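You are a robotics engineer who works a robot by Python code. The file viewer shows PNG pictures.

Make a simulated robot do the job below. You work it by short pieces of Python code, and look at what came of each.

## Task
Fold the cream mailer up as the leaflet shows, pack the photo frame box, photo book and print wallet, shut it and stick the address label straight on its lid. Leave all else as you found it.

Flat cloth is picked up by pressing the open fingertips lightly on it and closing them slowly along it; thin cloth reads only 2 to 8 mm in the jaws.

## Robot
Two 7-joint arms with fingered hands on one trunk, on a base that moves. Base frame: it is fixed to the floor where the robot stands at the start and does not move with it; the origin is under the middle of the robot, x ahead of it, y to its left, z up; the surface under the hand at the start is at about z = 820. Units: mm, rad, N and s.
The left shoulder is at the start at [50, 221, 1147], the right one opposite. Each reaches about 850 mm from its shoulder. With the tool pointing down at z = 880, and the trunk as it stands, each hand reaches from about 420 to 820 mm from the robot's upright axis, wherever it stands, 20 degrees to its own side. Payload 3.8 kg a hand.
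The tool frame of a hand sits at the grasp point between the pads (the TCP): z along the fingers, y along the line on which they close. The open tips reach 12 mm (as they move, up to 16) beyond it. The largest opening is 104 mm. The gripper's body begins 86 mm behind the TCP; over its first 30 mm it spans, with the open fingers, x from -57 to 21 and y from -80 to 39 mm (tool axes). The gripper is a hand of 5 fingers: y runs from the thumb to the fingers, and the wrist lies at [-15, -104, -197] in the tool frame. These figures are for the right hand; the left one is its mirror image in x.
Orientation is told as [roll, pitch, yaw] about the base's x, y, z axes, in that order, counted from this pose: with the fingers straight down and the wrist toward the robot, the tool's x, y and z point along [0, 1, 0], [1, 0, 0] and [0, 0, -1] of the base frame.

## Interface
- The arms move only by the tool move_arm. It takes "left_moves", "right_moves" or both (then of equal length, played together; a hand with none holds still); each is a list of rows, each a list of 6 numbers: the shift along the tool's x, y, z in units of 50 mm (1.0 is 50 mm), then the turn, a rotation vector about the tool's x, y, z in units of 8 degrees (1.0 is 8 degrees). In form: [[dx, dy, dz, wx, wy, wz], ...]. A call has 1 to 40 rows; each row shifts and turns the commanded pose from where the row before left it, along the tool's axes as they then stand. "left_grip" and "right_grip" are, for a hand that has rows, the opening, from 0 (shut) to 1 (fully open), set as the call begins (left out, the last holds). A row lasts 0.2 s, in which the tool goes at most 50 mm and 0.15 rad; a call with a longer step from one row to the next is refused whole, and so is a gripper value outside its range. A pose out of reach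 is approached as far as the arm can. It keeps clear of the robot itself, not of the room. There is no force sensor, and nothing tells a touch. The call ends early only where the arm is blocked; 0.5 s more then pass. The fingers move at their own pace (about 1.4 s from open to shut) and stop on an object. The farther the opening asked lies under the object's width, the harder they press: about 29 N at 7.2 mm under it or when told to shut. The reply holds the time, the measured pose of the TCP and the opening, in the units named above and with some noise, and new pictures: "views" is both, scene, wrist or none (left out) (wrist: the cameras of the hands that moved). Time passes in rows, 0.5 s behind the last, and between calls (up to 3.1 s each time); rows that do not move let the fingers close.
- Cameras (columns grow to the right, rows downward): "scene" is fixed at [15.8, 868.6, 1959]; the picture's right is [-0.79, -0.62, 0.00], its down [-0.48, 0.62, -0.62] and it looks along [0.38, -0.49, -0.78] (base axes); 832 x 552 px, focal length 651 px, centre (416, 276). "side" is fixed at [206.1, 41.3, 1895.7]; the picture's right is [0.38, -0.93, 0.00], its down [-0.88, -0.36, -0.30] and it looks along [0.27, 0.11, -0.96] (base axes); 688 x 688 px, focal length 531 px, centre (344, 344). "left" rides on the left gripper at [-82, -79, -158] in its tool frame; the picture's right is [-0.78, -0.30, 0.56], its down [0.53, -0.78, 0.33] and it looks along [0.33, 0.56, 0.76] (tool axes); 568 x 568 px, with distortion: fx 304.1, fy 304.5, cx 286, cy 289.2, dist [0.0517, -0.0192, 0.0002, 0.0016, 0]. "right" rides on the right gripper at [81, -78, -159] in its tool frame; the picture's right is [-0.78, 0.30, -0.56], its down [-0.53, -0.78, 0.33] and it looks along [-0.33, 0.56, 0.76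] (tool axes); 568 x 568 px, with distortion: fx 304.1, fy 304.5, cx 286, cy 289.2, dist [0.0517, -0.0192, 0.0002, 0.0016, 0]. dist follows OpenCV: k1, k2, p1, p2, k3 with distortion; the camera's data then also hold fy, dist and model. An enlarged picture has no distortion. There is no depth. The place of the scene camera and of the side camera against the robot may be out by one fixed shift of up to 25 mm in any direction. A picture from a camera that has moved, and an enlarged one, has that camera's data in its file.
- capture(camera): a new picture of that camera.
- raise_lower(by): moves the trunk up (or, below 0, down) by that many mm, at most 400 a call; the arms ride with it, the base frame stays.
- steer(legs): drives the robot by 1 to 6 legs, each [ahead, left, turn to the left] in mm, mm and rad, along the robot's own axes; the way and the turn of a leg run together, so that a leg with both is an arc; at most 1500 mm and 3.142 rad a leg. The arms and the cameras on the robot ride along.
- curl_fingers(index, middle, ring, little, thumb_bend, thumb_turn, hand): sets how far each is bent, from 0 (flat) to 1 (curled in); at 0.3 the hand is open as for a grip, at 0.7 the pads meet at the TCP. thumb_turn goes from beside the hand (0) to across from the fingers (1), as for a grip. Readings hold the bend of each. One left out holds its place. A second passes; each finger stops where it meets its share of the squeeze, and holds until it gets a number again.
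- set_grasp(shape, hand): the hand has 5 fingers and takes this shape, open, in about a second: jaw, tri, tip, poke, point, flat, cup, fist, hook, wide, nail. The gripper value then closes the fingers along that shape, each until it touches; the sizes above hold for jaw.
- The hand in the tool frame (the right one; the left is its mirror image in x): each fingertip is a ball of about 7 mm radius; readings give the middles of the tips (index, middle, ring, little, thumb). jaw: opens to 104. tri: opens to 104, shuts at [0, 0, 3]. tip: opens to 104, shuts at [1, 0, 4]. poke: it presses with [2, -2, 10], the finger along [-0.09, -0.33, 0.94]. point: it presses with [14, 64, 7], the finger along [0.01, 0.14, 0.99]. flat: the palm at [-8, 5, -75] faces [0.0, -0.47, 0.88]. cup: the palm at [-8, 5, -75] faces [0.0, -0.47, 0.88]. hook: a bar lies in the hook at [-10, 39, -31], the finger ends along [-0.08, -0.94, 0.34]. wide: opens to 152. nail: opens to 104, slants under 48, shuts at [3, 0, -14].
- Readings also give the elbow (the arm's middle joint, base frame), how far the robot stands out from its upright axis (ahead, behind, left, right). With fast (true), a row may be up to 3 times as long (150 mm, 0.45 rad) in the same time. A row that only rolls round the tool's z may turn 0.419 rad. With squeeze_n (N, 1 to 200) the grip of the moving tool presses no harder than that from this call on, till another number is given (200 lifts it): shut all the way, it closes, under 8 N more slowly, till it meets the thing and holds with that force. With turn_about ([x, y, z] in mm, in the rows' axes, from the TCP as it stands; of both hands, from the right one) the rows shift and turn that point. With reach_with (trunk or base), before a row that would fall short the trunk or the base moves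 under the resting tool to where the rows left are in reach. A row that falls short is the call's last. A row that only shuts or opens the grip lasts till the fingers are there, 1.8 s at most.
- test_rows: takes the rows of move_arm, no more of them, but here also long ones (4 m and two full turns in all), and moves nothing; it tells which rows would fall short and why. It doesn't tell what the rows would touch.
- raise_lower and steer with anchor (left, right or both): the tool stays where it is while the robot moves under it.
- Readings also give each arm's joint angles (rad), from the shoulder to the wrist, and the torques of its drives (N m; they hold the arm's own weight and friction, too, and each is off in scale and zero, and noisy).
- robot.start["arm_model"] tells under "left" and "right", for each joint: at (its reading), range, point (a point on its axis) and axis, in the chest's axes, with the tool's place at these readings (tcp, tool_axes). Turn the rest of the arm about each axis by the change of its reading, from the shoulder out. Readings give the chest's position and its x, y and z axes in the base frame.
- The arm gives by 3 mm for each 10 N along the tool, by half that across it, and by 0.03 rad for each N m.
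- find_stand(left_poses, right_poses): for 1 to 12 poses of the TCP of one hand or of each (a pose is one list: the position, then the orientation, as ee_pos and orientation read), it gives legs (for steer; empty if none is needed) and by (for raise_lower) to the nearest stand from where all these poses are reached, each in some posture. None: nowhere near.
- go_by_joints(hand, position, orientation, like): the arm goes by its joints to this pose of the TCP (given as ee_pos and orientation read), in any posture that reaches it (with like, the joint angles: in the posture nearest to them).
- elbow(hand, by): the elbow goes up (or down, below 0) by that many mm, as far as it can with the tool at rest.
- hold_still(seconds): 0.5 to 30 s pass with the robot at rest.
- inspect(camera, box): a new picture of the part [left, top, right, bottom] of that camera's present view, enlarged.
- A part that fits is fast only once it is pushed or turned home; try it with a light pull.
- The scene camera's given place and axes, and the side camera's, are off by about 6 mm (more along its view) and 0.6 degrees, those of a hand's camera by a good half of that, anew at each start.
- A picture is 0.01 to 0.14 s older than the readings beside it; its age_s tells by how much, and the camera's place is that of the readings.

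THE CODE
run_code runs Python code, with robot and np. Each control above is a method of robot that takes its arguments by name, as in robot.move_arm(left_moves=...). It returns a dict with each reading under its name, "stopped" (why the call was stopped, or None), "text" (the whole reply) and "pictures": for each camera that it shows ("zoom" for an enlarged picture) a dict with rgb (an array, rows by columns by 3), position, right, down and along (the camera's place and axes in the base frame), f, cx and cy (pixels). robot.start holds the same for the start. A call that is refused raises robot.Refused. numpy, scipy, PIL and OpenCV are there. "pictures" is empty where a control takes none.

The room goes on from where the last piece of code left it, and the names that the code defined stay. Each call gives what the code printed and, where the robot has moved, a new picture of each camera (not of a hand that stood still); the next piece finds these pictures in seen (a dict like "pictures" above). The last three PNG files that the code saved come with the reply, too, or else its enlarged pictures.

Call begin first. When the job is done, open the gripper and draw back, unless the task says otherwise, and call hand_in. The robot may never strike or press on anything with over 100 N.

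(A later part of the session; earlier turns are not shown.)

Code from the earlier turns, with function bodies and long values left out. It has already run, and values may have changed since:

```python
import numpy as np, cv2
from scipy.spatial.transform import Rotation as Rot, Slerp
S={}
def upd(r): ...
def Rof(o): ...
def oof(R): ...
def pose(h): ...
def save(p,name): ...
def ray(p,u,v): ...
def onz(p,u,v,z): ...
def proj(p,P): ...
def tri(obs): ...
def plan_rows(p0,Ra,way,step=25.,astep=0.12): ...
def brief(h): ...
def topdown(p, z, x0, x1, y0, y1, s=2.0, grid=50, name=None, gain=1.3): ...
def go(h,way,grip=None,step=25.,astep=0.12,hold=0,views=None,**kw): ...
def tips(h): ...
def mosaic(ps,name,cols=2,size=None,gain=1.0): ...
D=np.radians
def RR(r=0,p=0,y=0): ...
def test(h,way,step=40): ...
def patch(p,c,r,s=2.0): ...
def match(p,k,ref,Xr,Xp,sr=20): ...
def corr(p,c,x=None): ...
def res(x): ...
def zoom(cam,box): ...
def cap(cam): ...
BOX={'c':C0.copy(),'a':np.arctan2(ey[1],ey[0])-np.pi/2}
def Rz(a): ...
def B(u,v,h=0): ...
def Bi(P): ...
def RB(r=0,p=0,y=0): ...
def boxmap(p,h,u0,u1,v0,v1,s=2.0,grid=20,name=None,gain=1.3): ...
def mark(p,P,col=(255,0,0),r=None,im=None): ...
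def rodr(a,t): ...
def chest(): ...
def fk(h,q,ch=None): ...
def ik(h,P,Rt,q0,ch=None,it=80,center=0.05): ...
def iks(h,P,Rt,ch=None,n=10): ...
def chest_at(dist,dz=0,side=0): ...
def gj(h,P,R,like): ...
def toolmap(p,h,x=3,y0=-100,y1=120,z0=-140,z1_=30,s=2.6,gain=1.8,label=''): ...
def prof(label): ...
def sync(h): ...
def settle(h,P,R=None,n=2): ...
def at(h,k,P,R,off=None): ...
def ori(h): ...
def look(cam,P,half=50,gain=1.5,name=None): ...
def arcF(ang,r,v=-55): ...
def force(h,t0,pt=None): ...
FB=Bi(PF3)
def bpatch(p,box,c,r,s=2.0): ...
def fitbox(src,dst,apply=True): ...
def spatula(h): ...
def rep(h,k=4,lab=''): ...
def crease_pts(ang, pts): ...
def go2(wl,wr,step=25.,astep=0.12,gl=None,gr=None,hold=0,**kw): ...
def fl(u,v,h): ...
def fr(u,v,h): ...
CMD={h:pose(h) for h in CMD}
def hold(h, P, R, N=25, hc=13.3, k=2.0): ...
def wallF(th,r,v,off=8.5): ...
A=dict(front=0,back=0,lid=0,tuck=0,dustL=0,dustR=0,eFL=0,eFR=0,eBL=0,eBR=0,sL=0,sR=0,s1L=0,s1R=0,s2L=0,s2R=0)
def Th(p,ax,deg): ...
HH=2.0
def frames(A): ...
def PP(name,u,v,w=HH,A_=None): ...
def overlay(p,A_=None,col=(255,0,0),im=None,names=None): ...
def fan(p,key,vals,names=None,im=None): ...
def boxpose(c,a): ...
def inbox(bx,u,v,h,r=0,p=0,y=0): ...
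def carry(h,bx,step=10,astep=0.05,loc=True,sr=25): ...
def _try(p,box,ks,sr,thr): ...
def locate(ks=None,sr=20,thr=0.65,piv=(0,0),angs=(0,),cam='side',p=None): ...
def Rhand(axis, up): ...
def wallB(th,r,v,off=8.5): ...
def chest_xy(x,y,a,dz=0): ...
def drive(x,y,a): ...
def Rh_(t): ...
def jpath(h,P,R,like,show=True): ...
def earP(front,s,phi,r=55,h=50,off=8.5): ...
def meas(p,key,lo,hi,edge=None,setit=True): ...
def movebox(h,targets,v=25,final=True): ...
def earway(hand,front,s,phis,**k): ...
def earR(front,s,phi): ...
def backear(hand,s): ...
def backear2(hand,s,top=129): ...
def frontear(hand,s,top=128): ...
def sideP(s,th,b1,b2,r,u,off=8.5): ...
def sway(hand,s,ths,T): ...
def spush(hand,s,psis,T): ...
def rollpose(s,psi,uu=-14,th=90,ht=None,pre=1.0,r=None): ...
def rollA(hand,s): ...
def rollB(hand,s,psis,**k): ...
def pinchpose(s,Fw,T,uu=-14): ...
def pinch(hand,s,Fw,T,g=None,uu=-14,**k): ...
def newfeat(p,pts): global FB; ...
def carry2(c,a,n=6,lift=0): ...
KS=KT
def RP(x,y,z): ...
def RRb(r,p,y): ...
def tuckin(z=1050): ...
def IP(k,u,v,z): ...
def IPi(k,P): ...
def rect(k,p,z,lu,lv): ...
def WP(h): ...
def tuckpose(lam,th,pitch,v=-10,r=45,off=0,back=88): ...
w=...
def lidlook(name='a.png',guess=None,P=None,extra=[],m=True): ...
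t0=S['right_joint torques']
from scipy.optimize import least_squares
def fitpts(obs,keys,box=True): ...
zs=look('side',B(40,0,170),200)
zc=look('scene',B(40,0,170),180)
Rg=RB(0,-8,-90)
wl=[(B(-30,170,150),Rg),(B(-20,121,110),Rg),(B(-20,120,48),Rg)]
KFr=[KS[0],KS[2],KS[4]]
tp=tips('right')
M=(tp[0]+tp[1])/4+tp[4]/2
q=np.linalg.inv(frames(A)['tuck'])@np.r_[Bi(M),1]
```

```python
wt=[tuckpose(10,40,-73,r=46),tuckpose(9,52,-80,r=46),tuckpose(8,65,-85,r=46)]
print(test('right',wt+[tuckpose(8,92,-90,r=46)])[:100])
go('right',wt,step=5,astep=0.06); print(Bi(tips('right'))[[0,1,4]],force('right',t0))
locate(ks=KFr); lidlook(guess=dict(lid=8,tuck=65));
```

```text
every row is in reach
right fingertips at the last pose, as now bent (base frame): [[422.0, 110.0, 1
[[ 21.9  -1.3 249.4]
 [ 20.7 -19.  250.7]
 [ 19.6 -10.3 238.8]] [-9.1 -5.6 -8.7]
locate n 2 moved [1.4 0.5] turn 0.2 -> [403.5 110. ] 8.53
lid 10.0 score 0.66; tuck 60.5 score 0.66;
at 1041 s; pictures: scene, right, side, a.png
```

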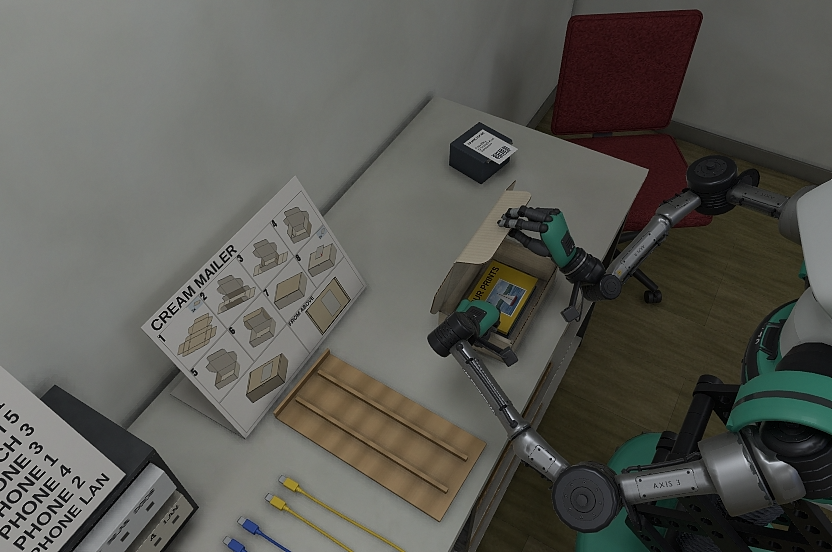

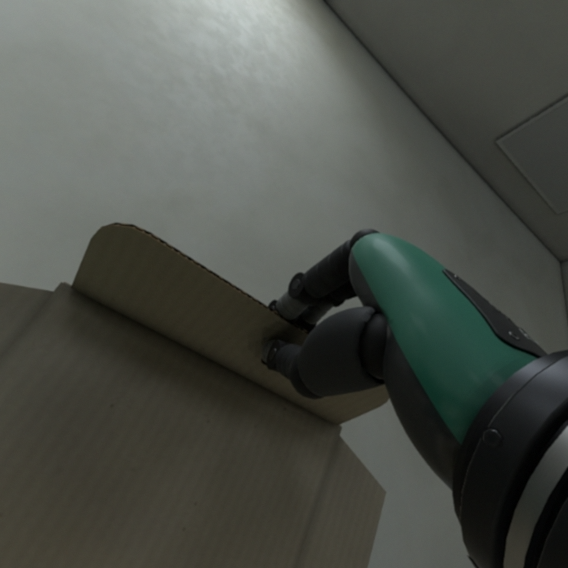

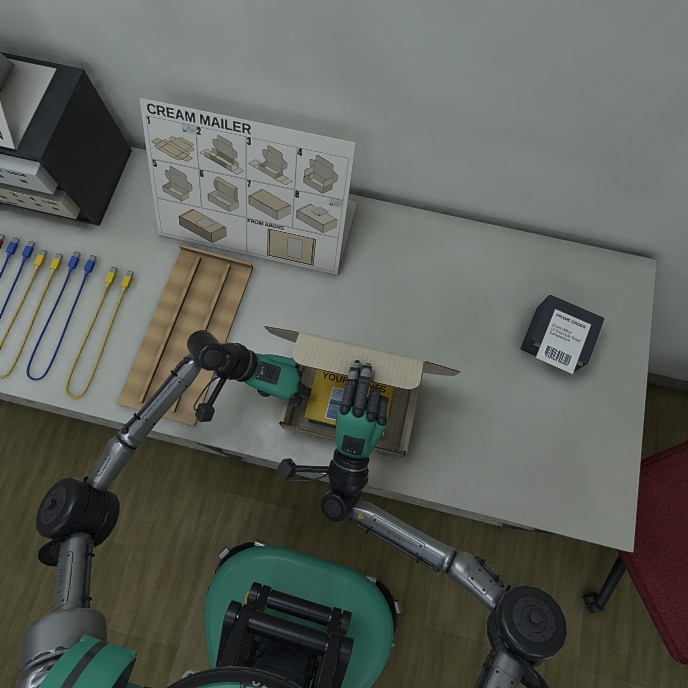

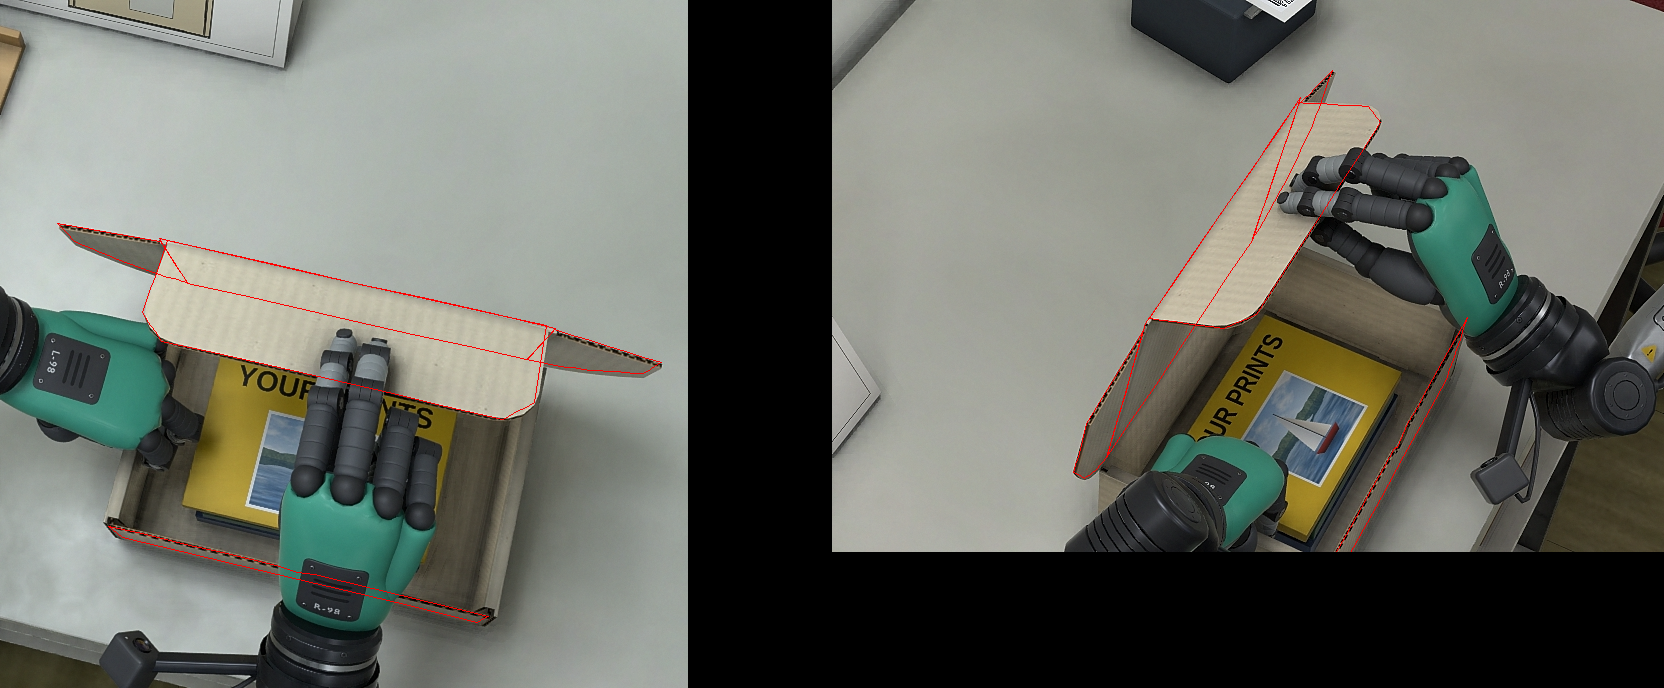

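```python
go('right',[tuckpose(8,80,-89,r=46),tuckpose(7,96,-92,r=46)],step=5,astep=0.06); print(Bi(tips('right'))[[0,1,4]],force('right',t0))
locate(ks=KFr); zs,zc=lidlook(guess=dict(lid=9,tuck=90)); 
go('right',[tuckpose(6,80,-86,r=46),tuckpose(4,62,-72,r=46)],step=6,astep=0.08)
go('right',(CMD['right'][0],None),grip=0.45,hold=2)
go('right',(CMD['right'][0]-CMD['right'][1]@[0,0,70],None),step=15)
locate(ks=KFr); lidlook('b.png',guess=dict(lid=3,tuck=58));
```

```text
[[ 20.5  -2.5 224.3]
 [ 20.4 -19.  224.6]
 [ 21.6 -10.3 212.9]] [-9.7 -4.4 -9.9]
locate n 2 moved [0. 0.] turn 0.0 -> [403.5 110. ] 8.53
lid 8.5 score 0.62; tuck 100.0 score 0.87; 
locate n 2 moved [0.7 0.3] turn -0.6 -> [404.2 110.3] 7.93
lid 0.5 score 0.60; tuck 60.5 score 0.52;
at 1049 s; pictures: scene, right, side, a.png, b.png
```

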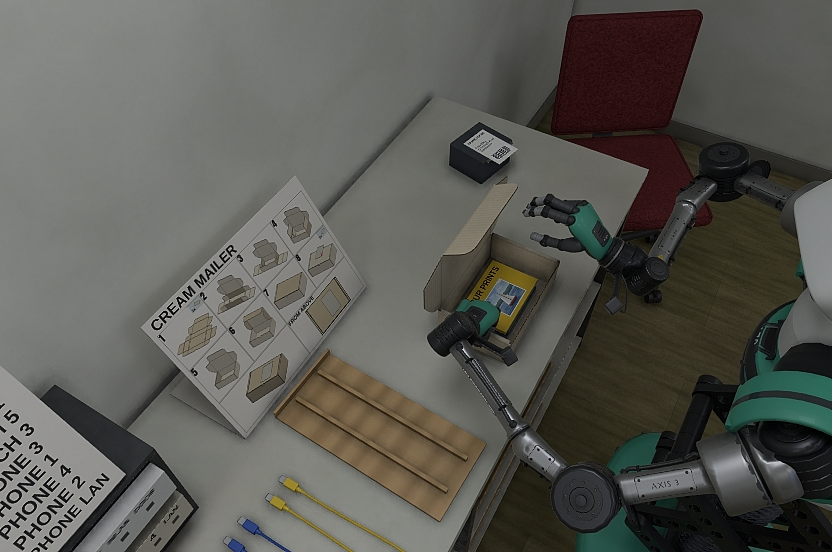

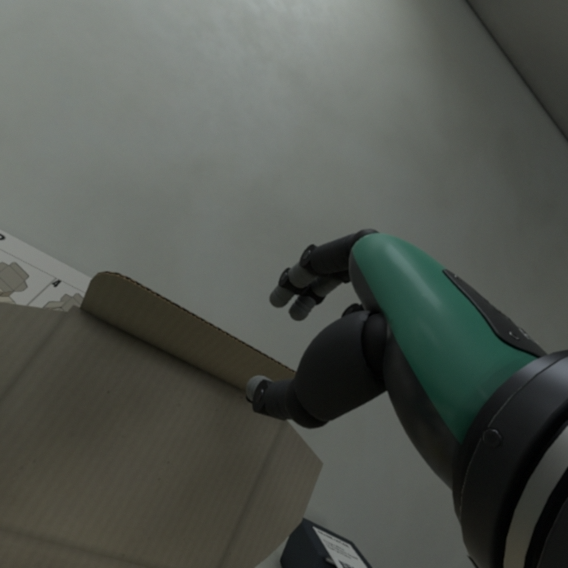

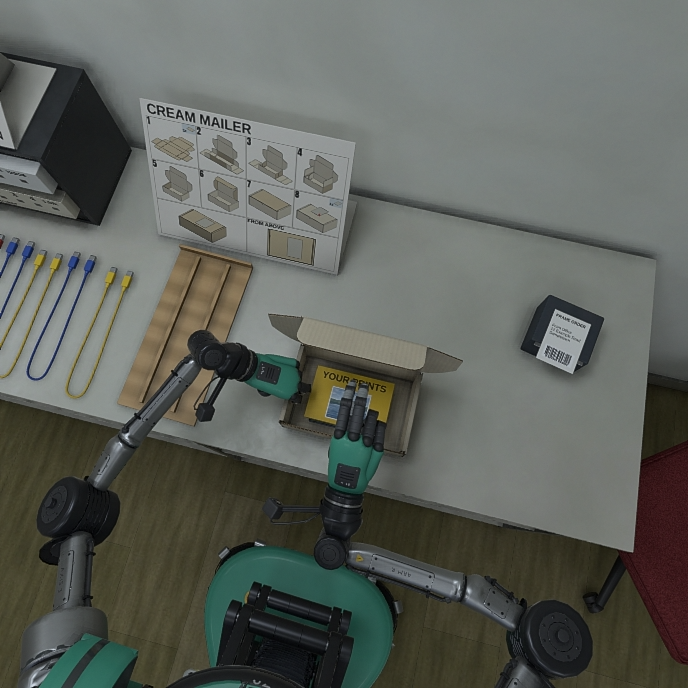

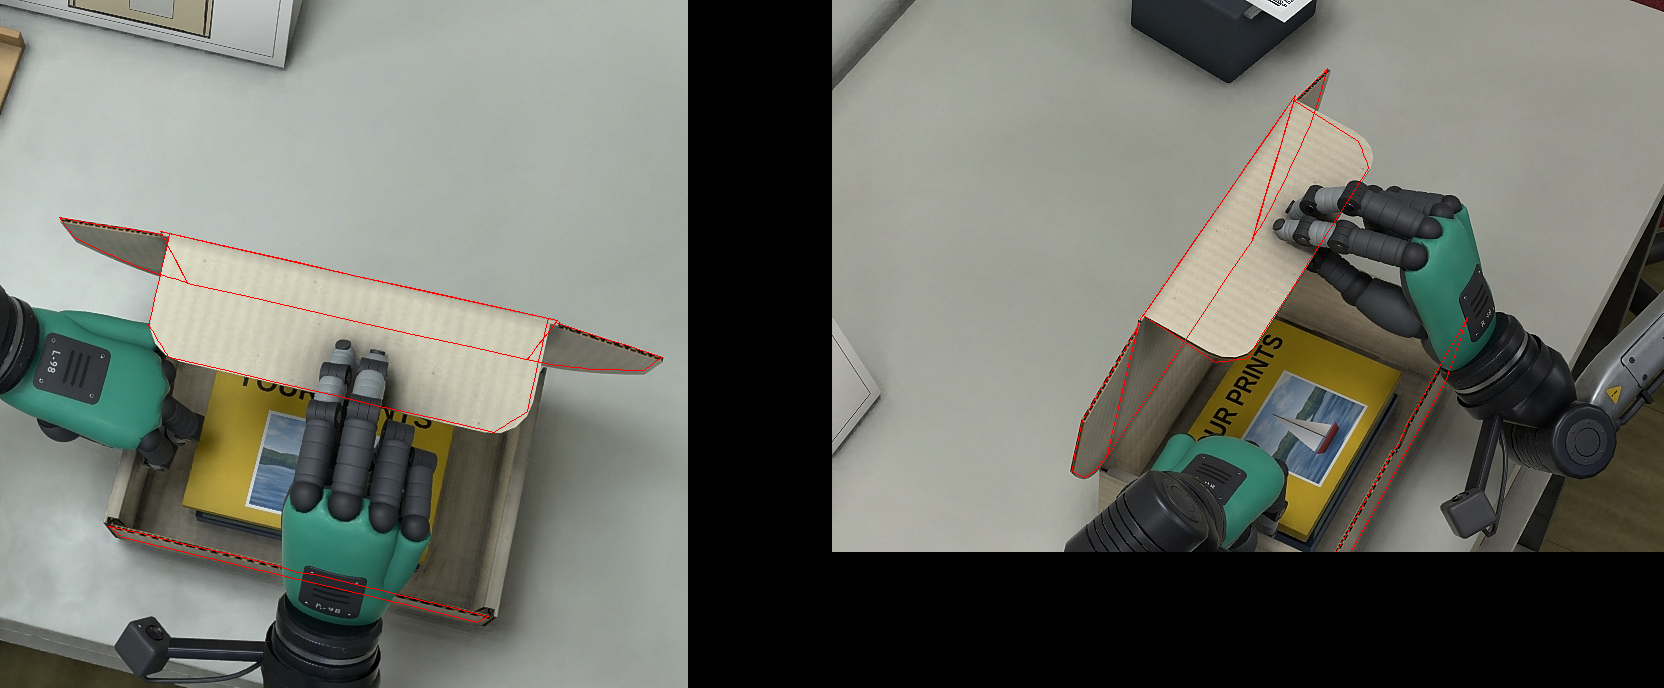

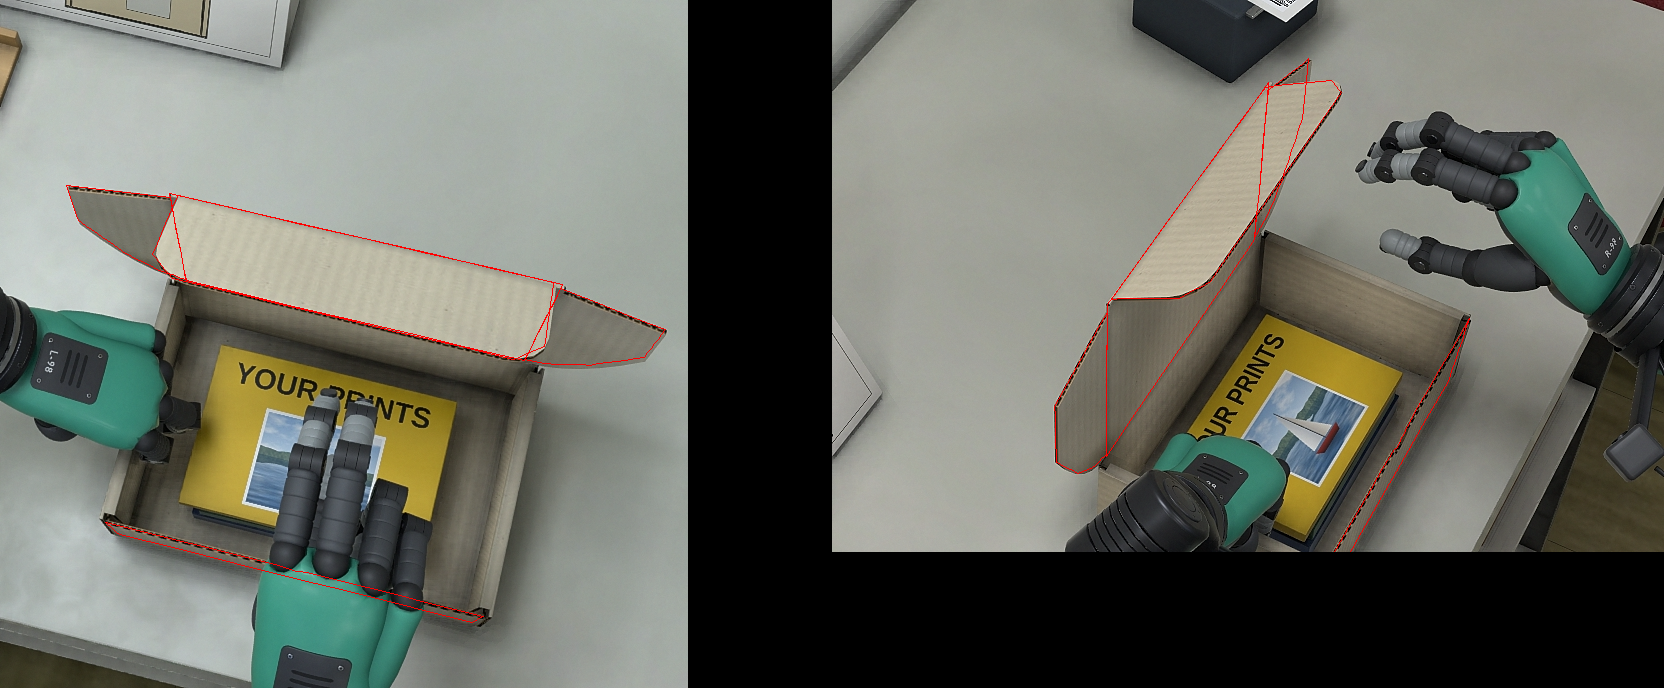

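```python
A.update(back=87.5,lid=1)
go('right',[(B(-120,-130,290),RB(0,-50,25)),(B(-60,-290,230),RB(0,-30,80))])
upd(robot.set_grasp(shape='point',hand='right'))
go('left',(CMD['left'][0],None),grip=0.35,hold=2); go('left',(CMD['left'][0]+[0,0,65],None),step=15)
upd(robot.set_grasp(shape='jaw',hand='left')); locate(ks=KFr)
Rh=RB(0,0,-65); wl=[(B(-45,70,125),Rh),(B(-22,-10,100),Rh)]; print(test('left',wl+[(B(-22,-10,45),Rh)])[:50])
go('left',wl,grip=0.85,step=20)
tl=hold('left',B(-22,-10),Rh,30,hc=13.3+43.5)
print(Bi(tips('left')))
def dustway(hand,s,seq,sv=62,d=48,pitch=-40):
    n='L' if s>0 else 'R'; t=np.array(S[hand+'_fingertips'][0]); out=[]
    for be,lam in seq:
        P=PP('dust'+n,152+sv,s*(112+d),HH-8.5,{**A,'lid':lam,'dust'+n:be})
        out.append(at(hand,0,P,RB(0,pitch,-s*np.interp(be,[0,100],[100,78])),t))
    return out
SEQ=[(0,0),(8,6),(16,11),(30,12),(45,10),(60,7),(75,4),(88,2),(97,1)]
t=np.array(S['right_fingertips'][0]); print(t)
pre=[at('right',0,B(70,-240,170),RB(0,-40,100),t),at('right',0,B(115,-215,140),RB(0,-40,100),t)]+dustway('right',-1,[(-15,0)])
print(test('right',pre+dustway('right',-1,SEQ))[:300])
locate(ks=KFr); lidlook(guess=dict(lid=1,tuck=60));
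```

```text
locate failed
every row is in reach
left fingertips at the last 
hold left cmd 40.6 [  0.3  -1.7 -28.8] [51.7 52.9 56.7 72.4 51.4]
[[ -3.4 -58.7  51.7]
 [ 11.8 -52.7  52.9]
 [ 27.3 -47.2  56.7]
 [ 40.5 -39.8  72.4]
 [-41.7  37.5  51.4]]
[14.  63.4 -0.4]
every row is in reach
right fingertips at the last pose, as now bent (base frame): [[545.0, 40.0, 1109.0], [482.0, -14.0, 1066.0], [482.0, -30.0, 1066.0], [484.0, -43.0, 1068.0], [509.0, 29.0, 1090.0]]
locate failed
lid 1.5 score 0.63; tuck 58.5 score 0.52;
at 1065 s; pictures: scene, right, left, side, a.png
```

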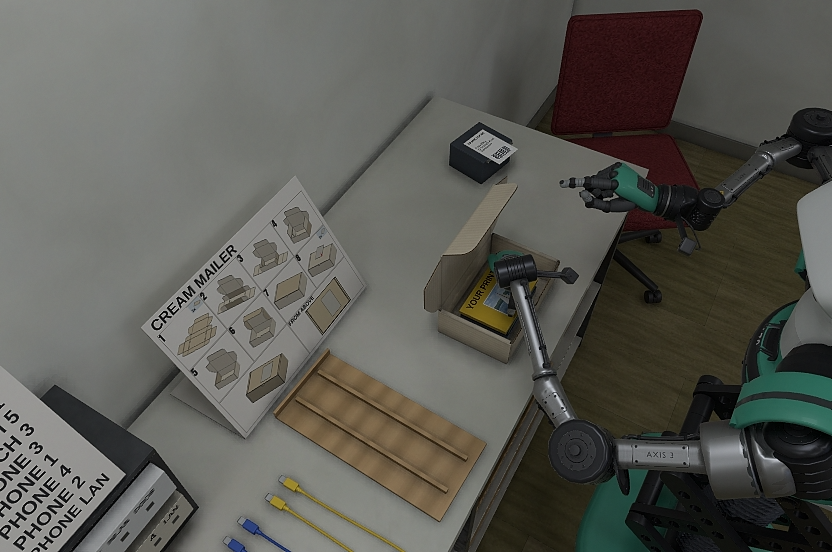

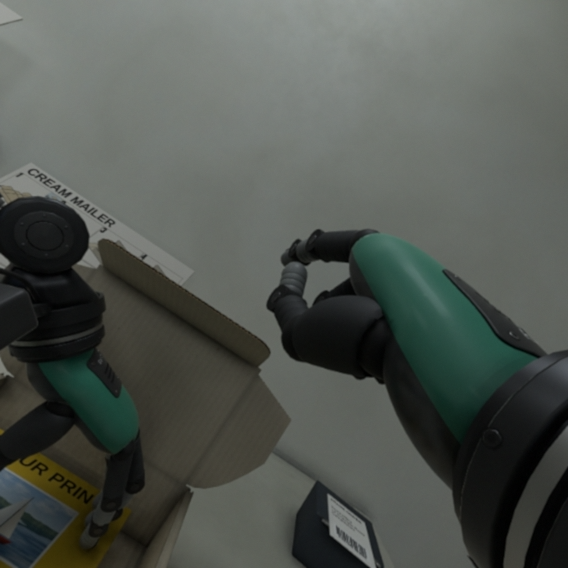

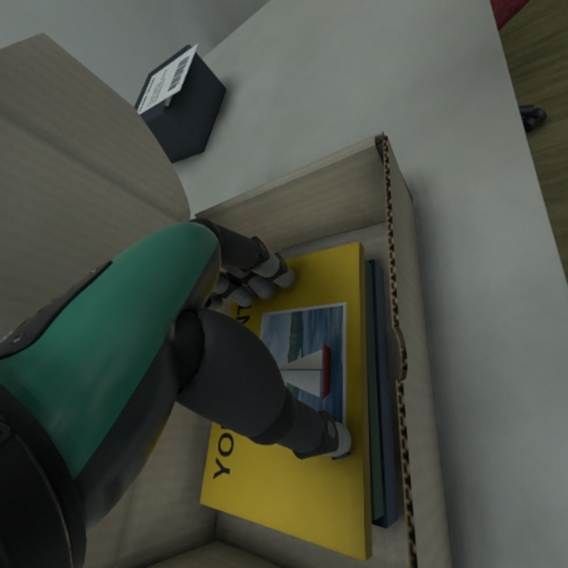

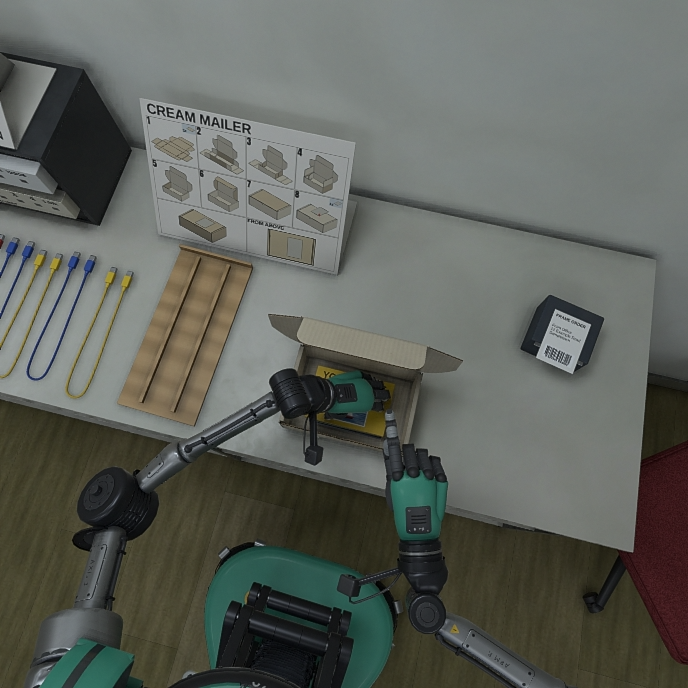

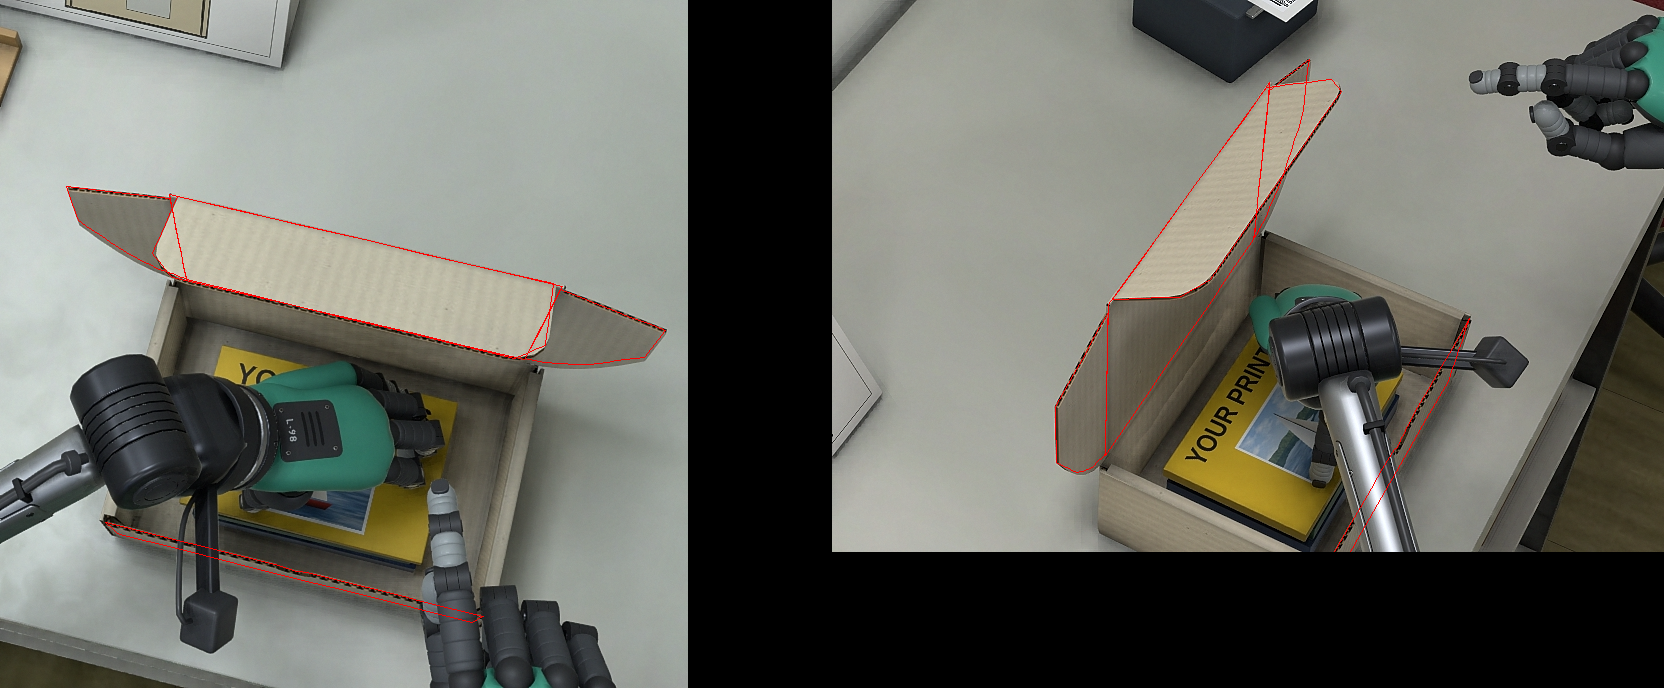

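```python
print(Bi(pose('right')[0]),ori('right'),Bi(CMD['right'][0]),S['right_joint angles'])
print({k:v for k,v in S.items() if 'reach' in k or 'short' in k})
CMD['right']=pose('right')
_go=go; _go2=go2
class Short(Exception): pass
def _chk(h,out):
    p,R=pose(h); e=np.linalg.norm(p-CMD[h][0]); ea=Rot.from_matrix(R.T@CMD[h][1]).magnitude()
    txt=[l for l in (out or {}).get('text','').split('\n') if 'out of reach' in l or 'fell short' in l or 'falls short' in l]
    if e>22 or ea>0.25 or txt:
        CMD[h]=(p,R); raise Short('%s off by %.0f mm %.2f rad %s'%(h,e,ea,txt))
def go(h,way,**k):
    out=_go(h,way,**k); _chk(h,out); return out
def go2(wl,wr,**k):
    out=_go2(wl,wr,**k); _chk('left',out); _chk('right',out); return out
print(test('right',[(B(-60,-290,230),RB(0,-30,80))])[:400])
print(test('right',[(B(-60,-200,280),RB(0,-20,40)),(B(-40,-290,230),RB(0,-20,80))]+pre+dustway('right',-1,SEQ))[:400])
```

```text
[-89.3 -90.6 284.5] [ -1.5 -57.6  18.3] [ -60. -290.  230.] [1.525, 1.225, -1.48, 2.508, -0.208, -0.948, 1.616]
{'right hand out of reach, approached as far as the arm can': 'row 5 (row 5: joint 4 at its end (1 is at the shoulder); short by 27.0 mm and 0.087 rad)'}
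every row is in reach
right fingertips at the last pose, as now bent (base frame): [[372.0, -130.0, 1079.0], [393.0, -220.0, 1094.0], [408.0, -226.0, 1098.0], [420.0, -228.0, 1102.0], [367.0, -171.0, 1087.0]]
right hand would fall short: row 3, 4, 5, 6, 7, 8, 9, 10, 11, 12 (row 3: the arm is stretched; short by 105.0 mm and 0.314 rad; another posture of the arm reaches the last pose; with reach_with the robot looks for a place from which the rows are in reach)
right fingertips at the last pose, as now bent (base frame): [[454.0, 2.0, 955.0], [473.0, -90.0, 954.0], [487.0, -97.0, 957.0], [499.0, -99.0,
at 1065 s; pictures: scene, side
```

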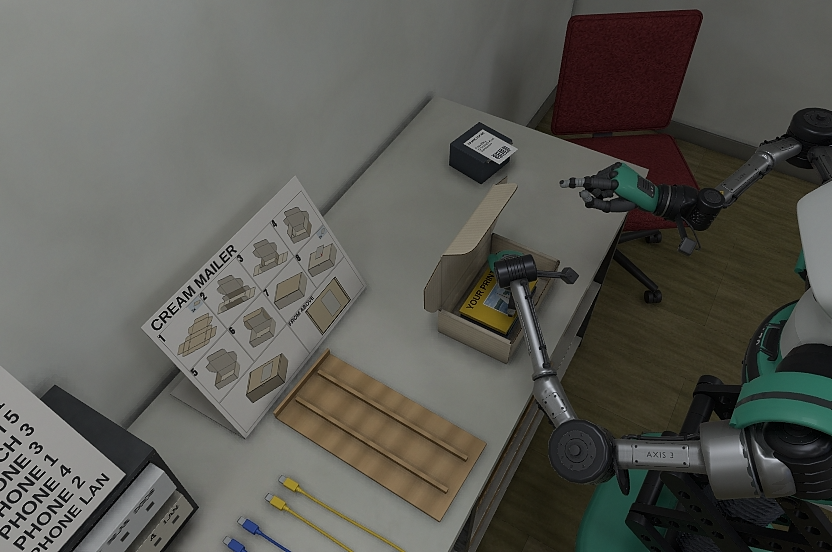

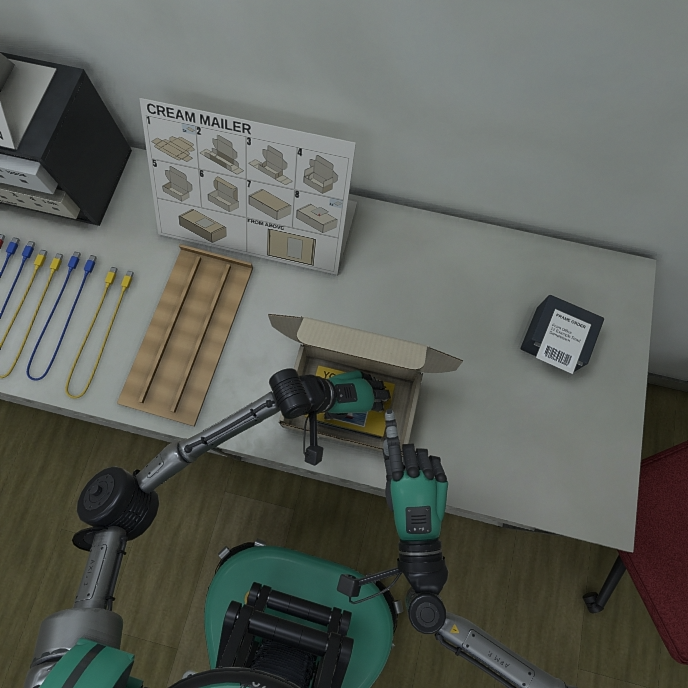

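```python
go('left',(CMD['left'][0]+[0,0,30],None),step=8); go('left',[(B(-40,20,130),Rh),(B(-150,230,200),RB(0,0,-65))],step=22)
go('right',[(B(-80,-180,280),RB(0,-25,40)),(B(-130,-270,230),RB(0,-10,65))])
q=B(-505,0); drive(q[0],q[1],np.degrees(BOX['a']))
locate(ks=KS)
def dustway(hand,s,seq,sv=62,d=48,pitch=-35):
    n='L' if s>0 else 'R'; t=np.array(S[hand+'_fingertips'][0]); out=[]
    for be,lam in seq:
        P=PP('dust'+n,152+sv,s*(112+d),HH-8.5,{**A,'lid':lam,'dust'+n:be})
        out.append(at(hand,0,P,RB(0,pitch,-s*np.interp(be,[0,100],[86,72])),t))
    return out
def dustpre(hand,s):
    t=np.array(S[hand+'_fingertips'][0])
    return [at(hand,0,B(20,s*225,170),RB(0,-25,-s*80),t),at(hand,0,B(106,s*200,140),RB(0,-35,-s*86),t)]+dustway(hand,s,[(-12,0)])
print(test('right',dustpre('right',-1)+dustway('right',-1,SEQ))[:300])
Rh=RB(0,0,-65); wl=[(B(-60,90,150),Rh),(B(-22,-10,100),Rh)]; print(test('left',wl+[(B(-22,-10,45),Rh)])[:200])
```

```text
drive None [-93.6, 36.4, 0.142]
locate n 2 moved [-0.5 -0.3] turn 0.0 -> [403.8 110. ] 7.93
right hand would fall short: row 2 (row 2: the arm is stretched; short by 5.0 mm and 0.0 rad; another posture of the arm reaches the last pose; with reach_with the robot looks for a place from which the rows are in reach)
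right fingertips at the last pose, as now bent (base frame): [[454.0, 1.0, 957
every row is in reach
left fingertips at the last pose, as now bent (base frame): [[406.0, 50.0, 861.0], [420.0, 59.0, 861.0], [434.0, 67.0, 865.0], [446.0, 76.0, 881.0], [355.0, 139.0, 862.0]]
at 1075 s; pictures: scene, right, left, side, 1217_zoom.png
```

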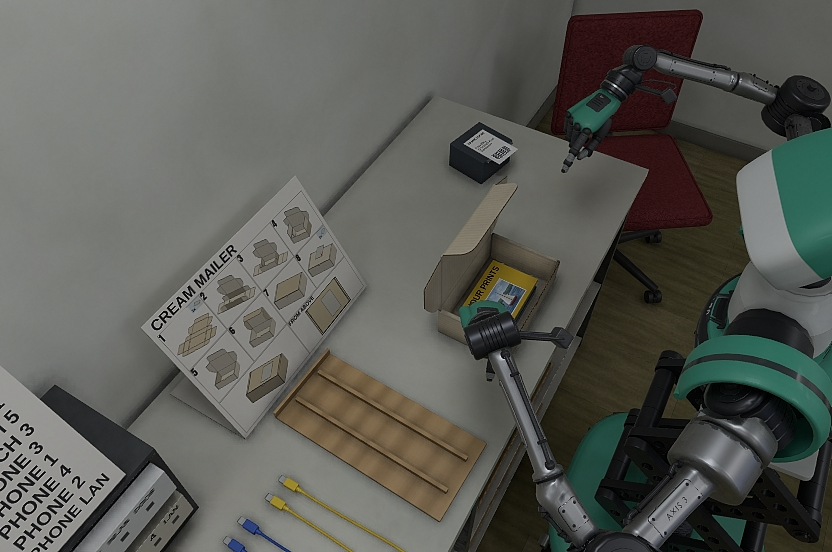

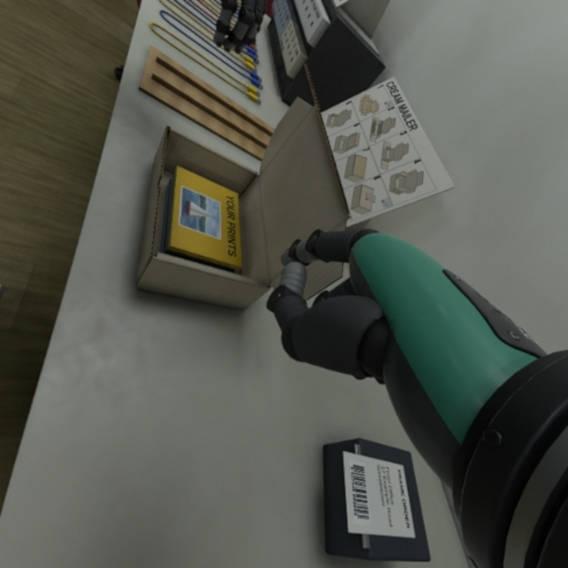

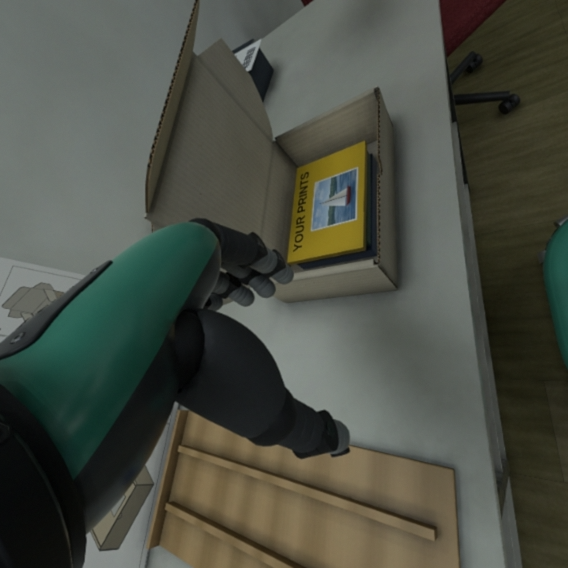

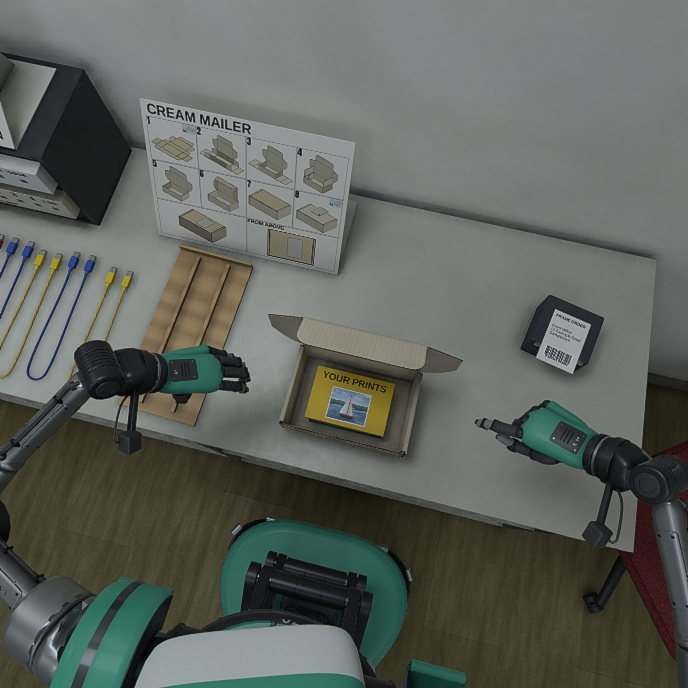

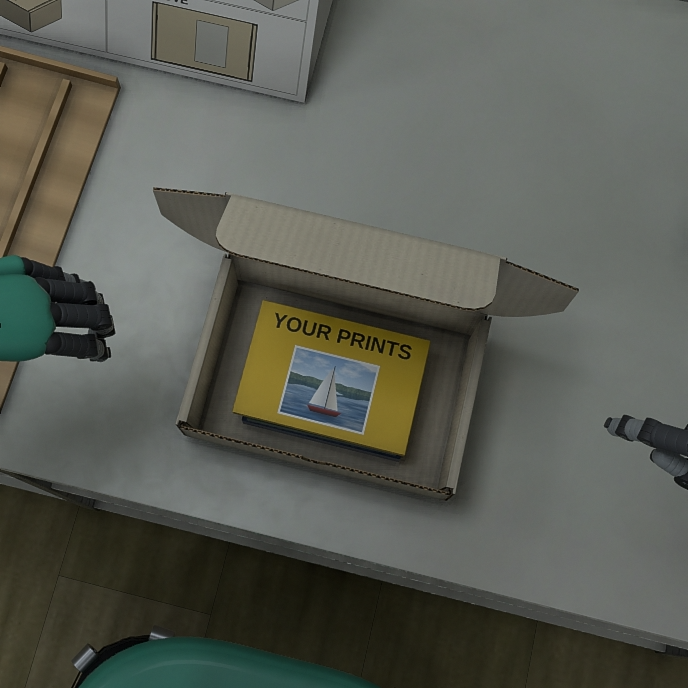

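```python
q=B(-468,0); drive(q[0],q[1],np.degrees(BOX['a']))
ta=test('right',dustpre('right',-1)+dustway('right',-1,SEQ)); tb=test('left',wl+[(B(-22,-10,45),Rh)]); print(ta[:200]); print(tb[:200])
if ta.startswith('every') and tb.startswith('every'):
    go('left',wl,grip=0.85,step=20); tl=hold('left',B(-22,-10),Rh,30,hc=13.3+42)
    pre=dustpre('right',-1); go('right',pre,step=18); settle('right',*pre[-1]); t0=S['right_joint torques']
    go('right',dustway('right',-1,SEQ[:4]),step=6); rep('right',0)
    A.update(lid=12,dustR=30)
    zs=look('side',B(60,-130,150),110); meas(zs,'dustR',0,70)
    lidlook(extra=[overlay(zs,names=['dustR','lid']),cap('right')])
```

```text
drive None [-59.6, 43.2, 0.138]
every row is in reach
right fingertips at the last pose, as now bent (base frame): [[455.0, 0.0, 957.0], [464.0, -93.0, 963.0], [478.0, -101.0, 967.0], [489.0, -104.0, 971.0], [444.0, -40.0, 961.0]]
every row is in reach
left fingertips at the last pose, as now bent (base frame): [[407.0, 50.0, 861.0], [421.0, 59.0, 861.0], [435.0, 67.0, 865.0], [447.0, 76.0, 881.0], [356.0, 140.0, 862.0]]
hold left cmd 40.9 [  0.2   0.4 -31.3] [51.9 52.4 56.7 72.4 51.4]
 [  58.5 -158.8  133.6] F [-3.2 -0.7 -0.4] [13.3, 61.2, 1.2] [  0.1 -35.3  81.4]
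dustR 36.5 score 0.90; lid 31.0 score 0.55; tuck 74.5 score 0.92;
at 1092 s; pictures: scene, right, left, side, a.png
```

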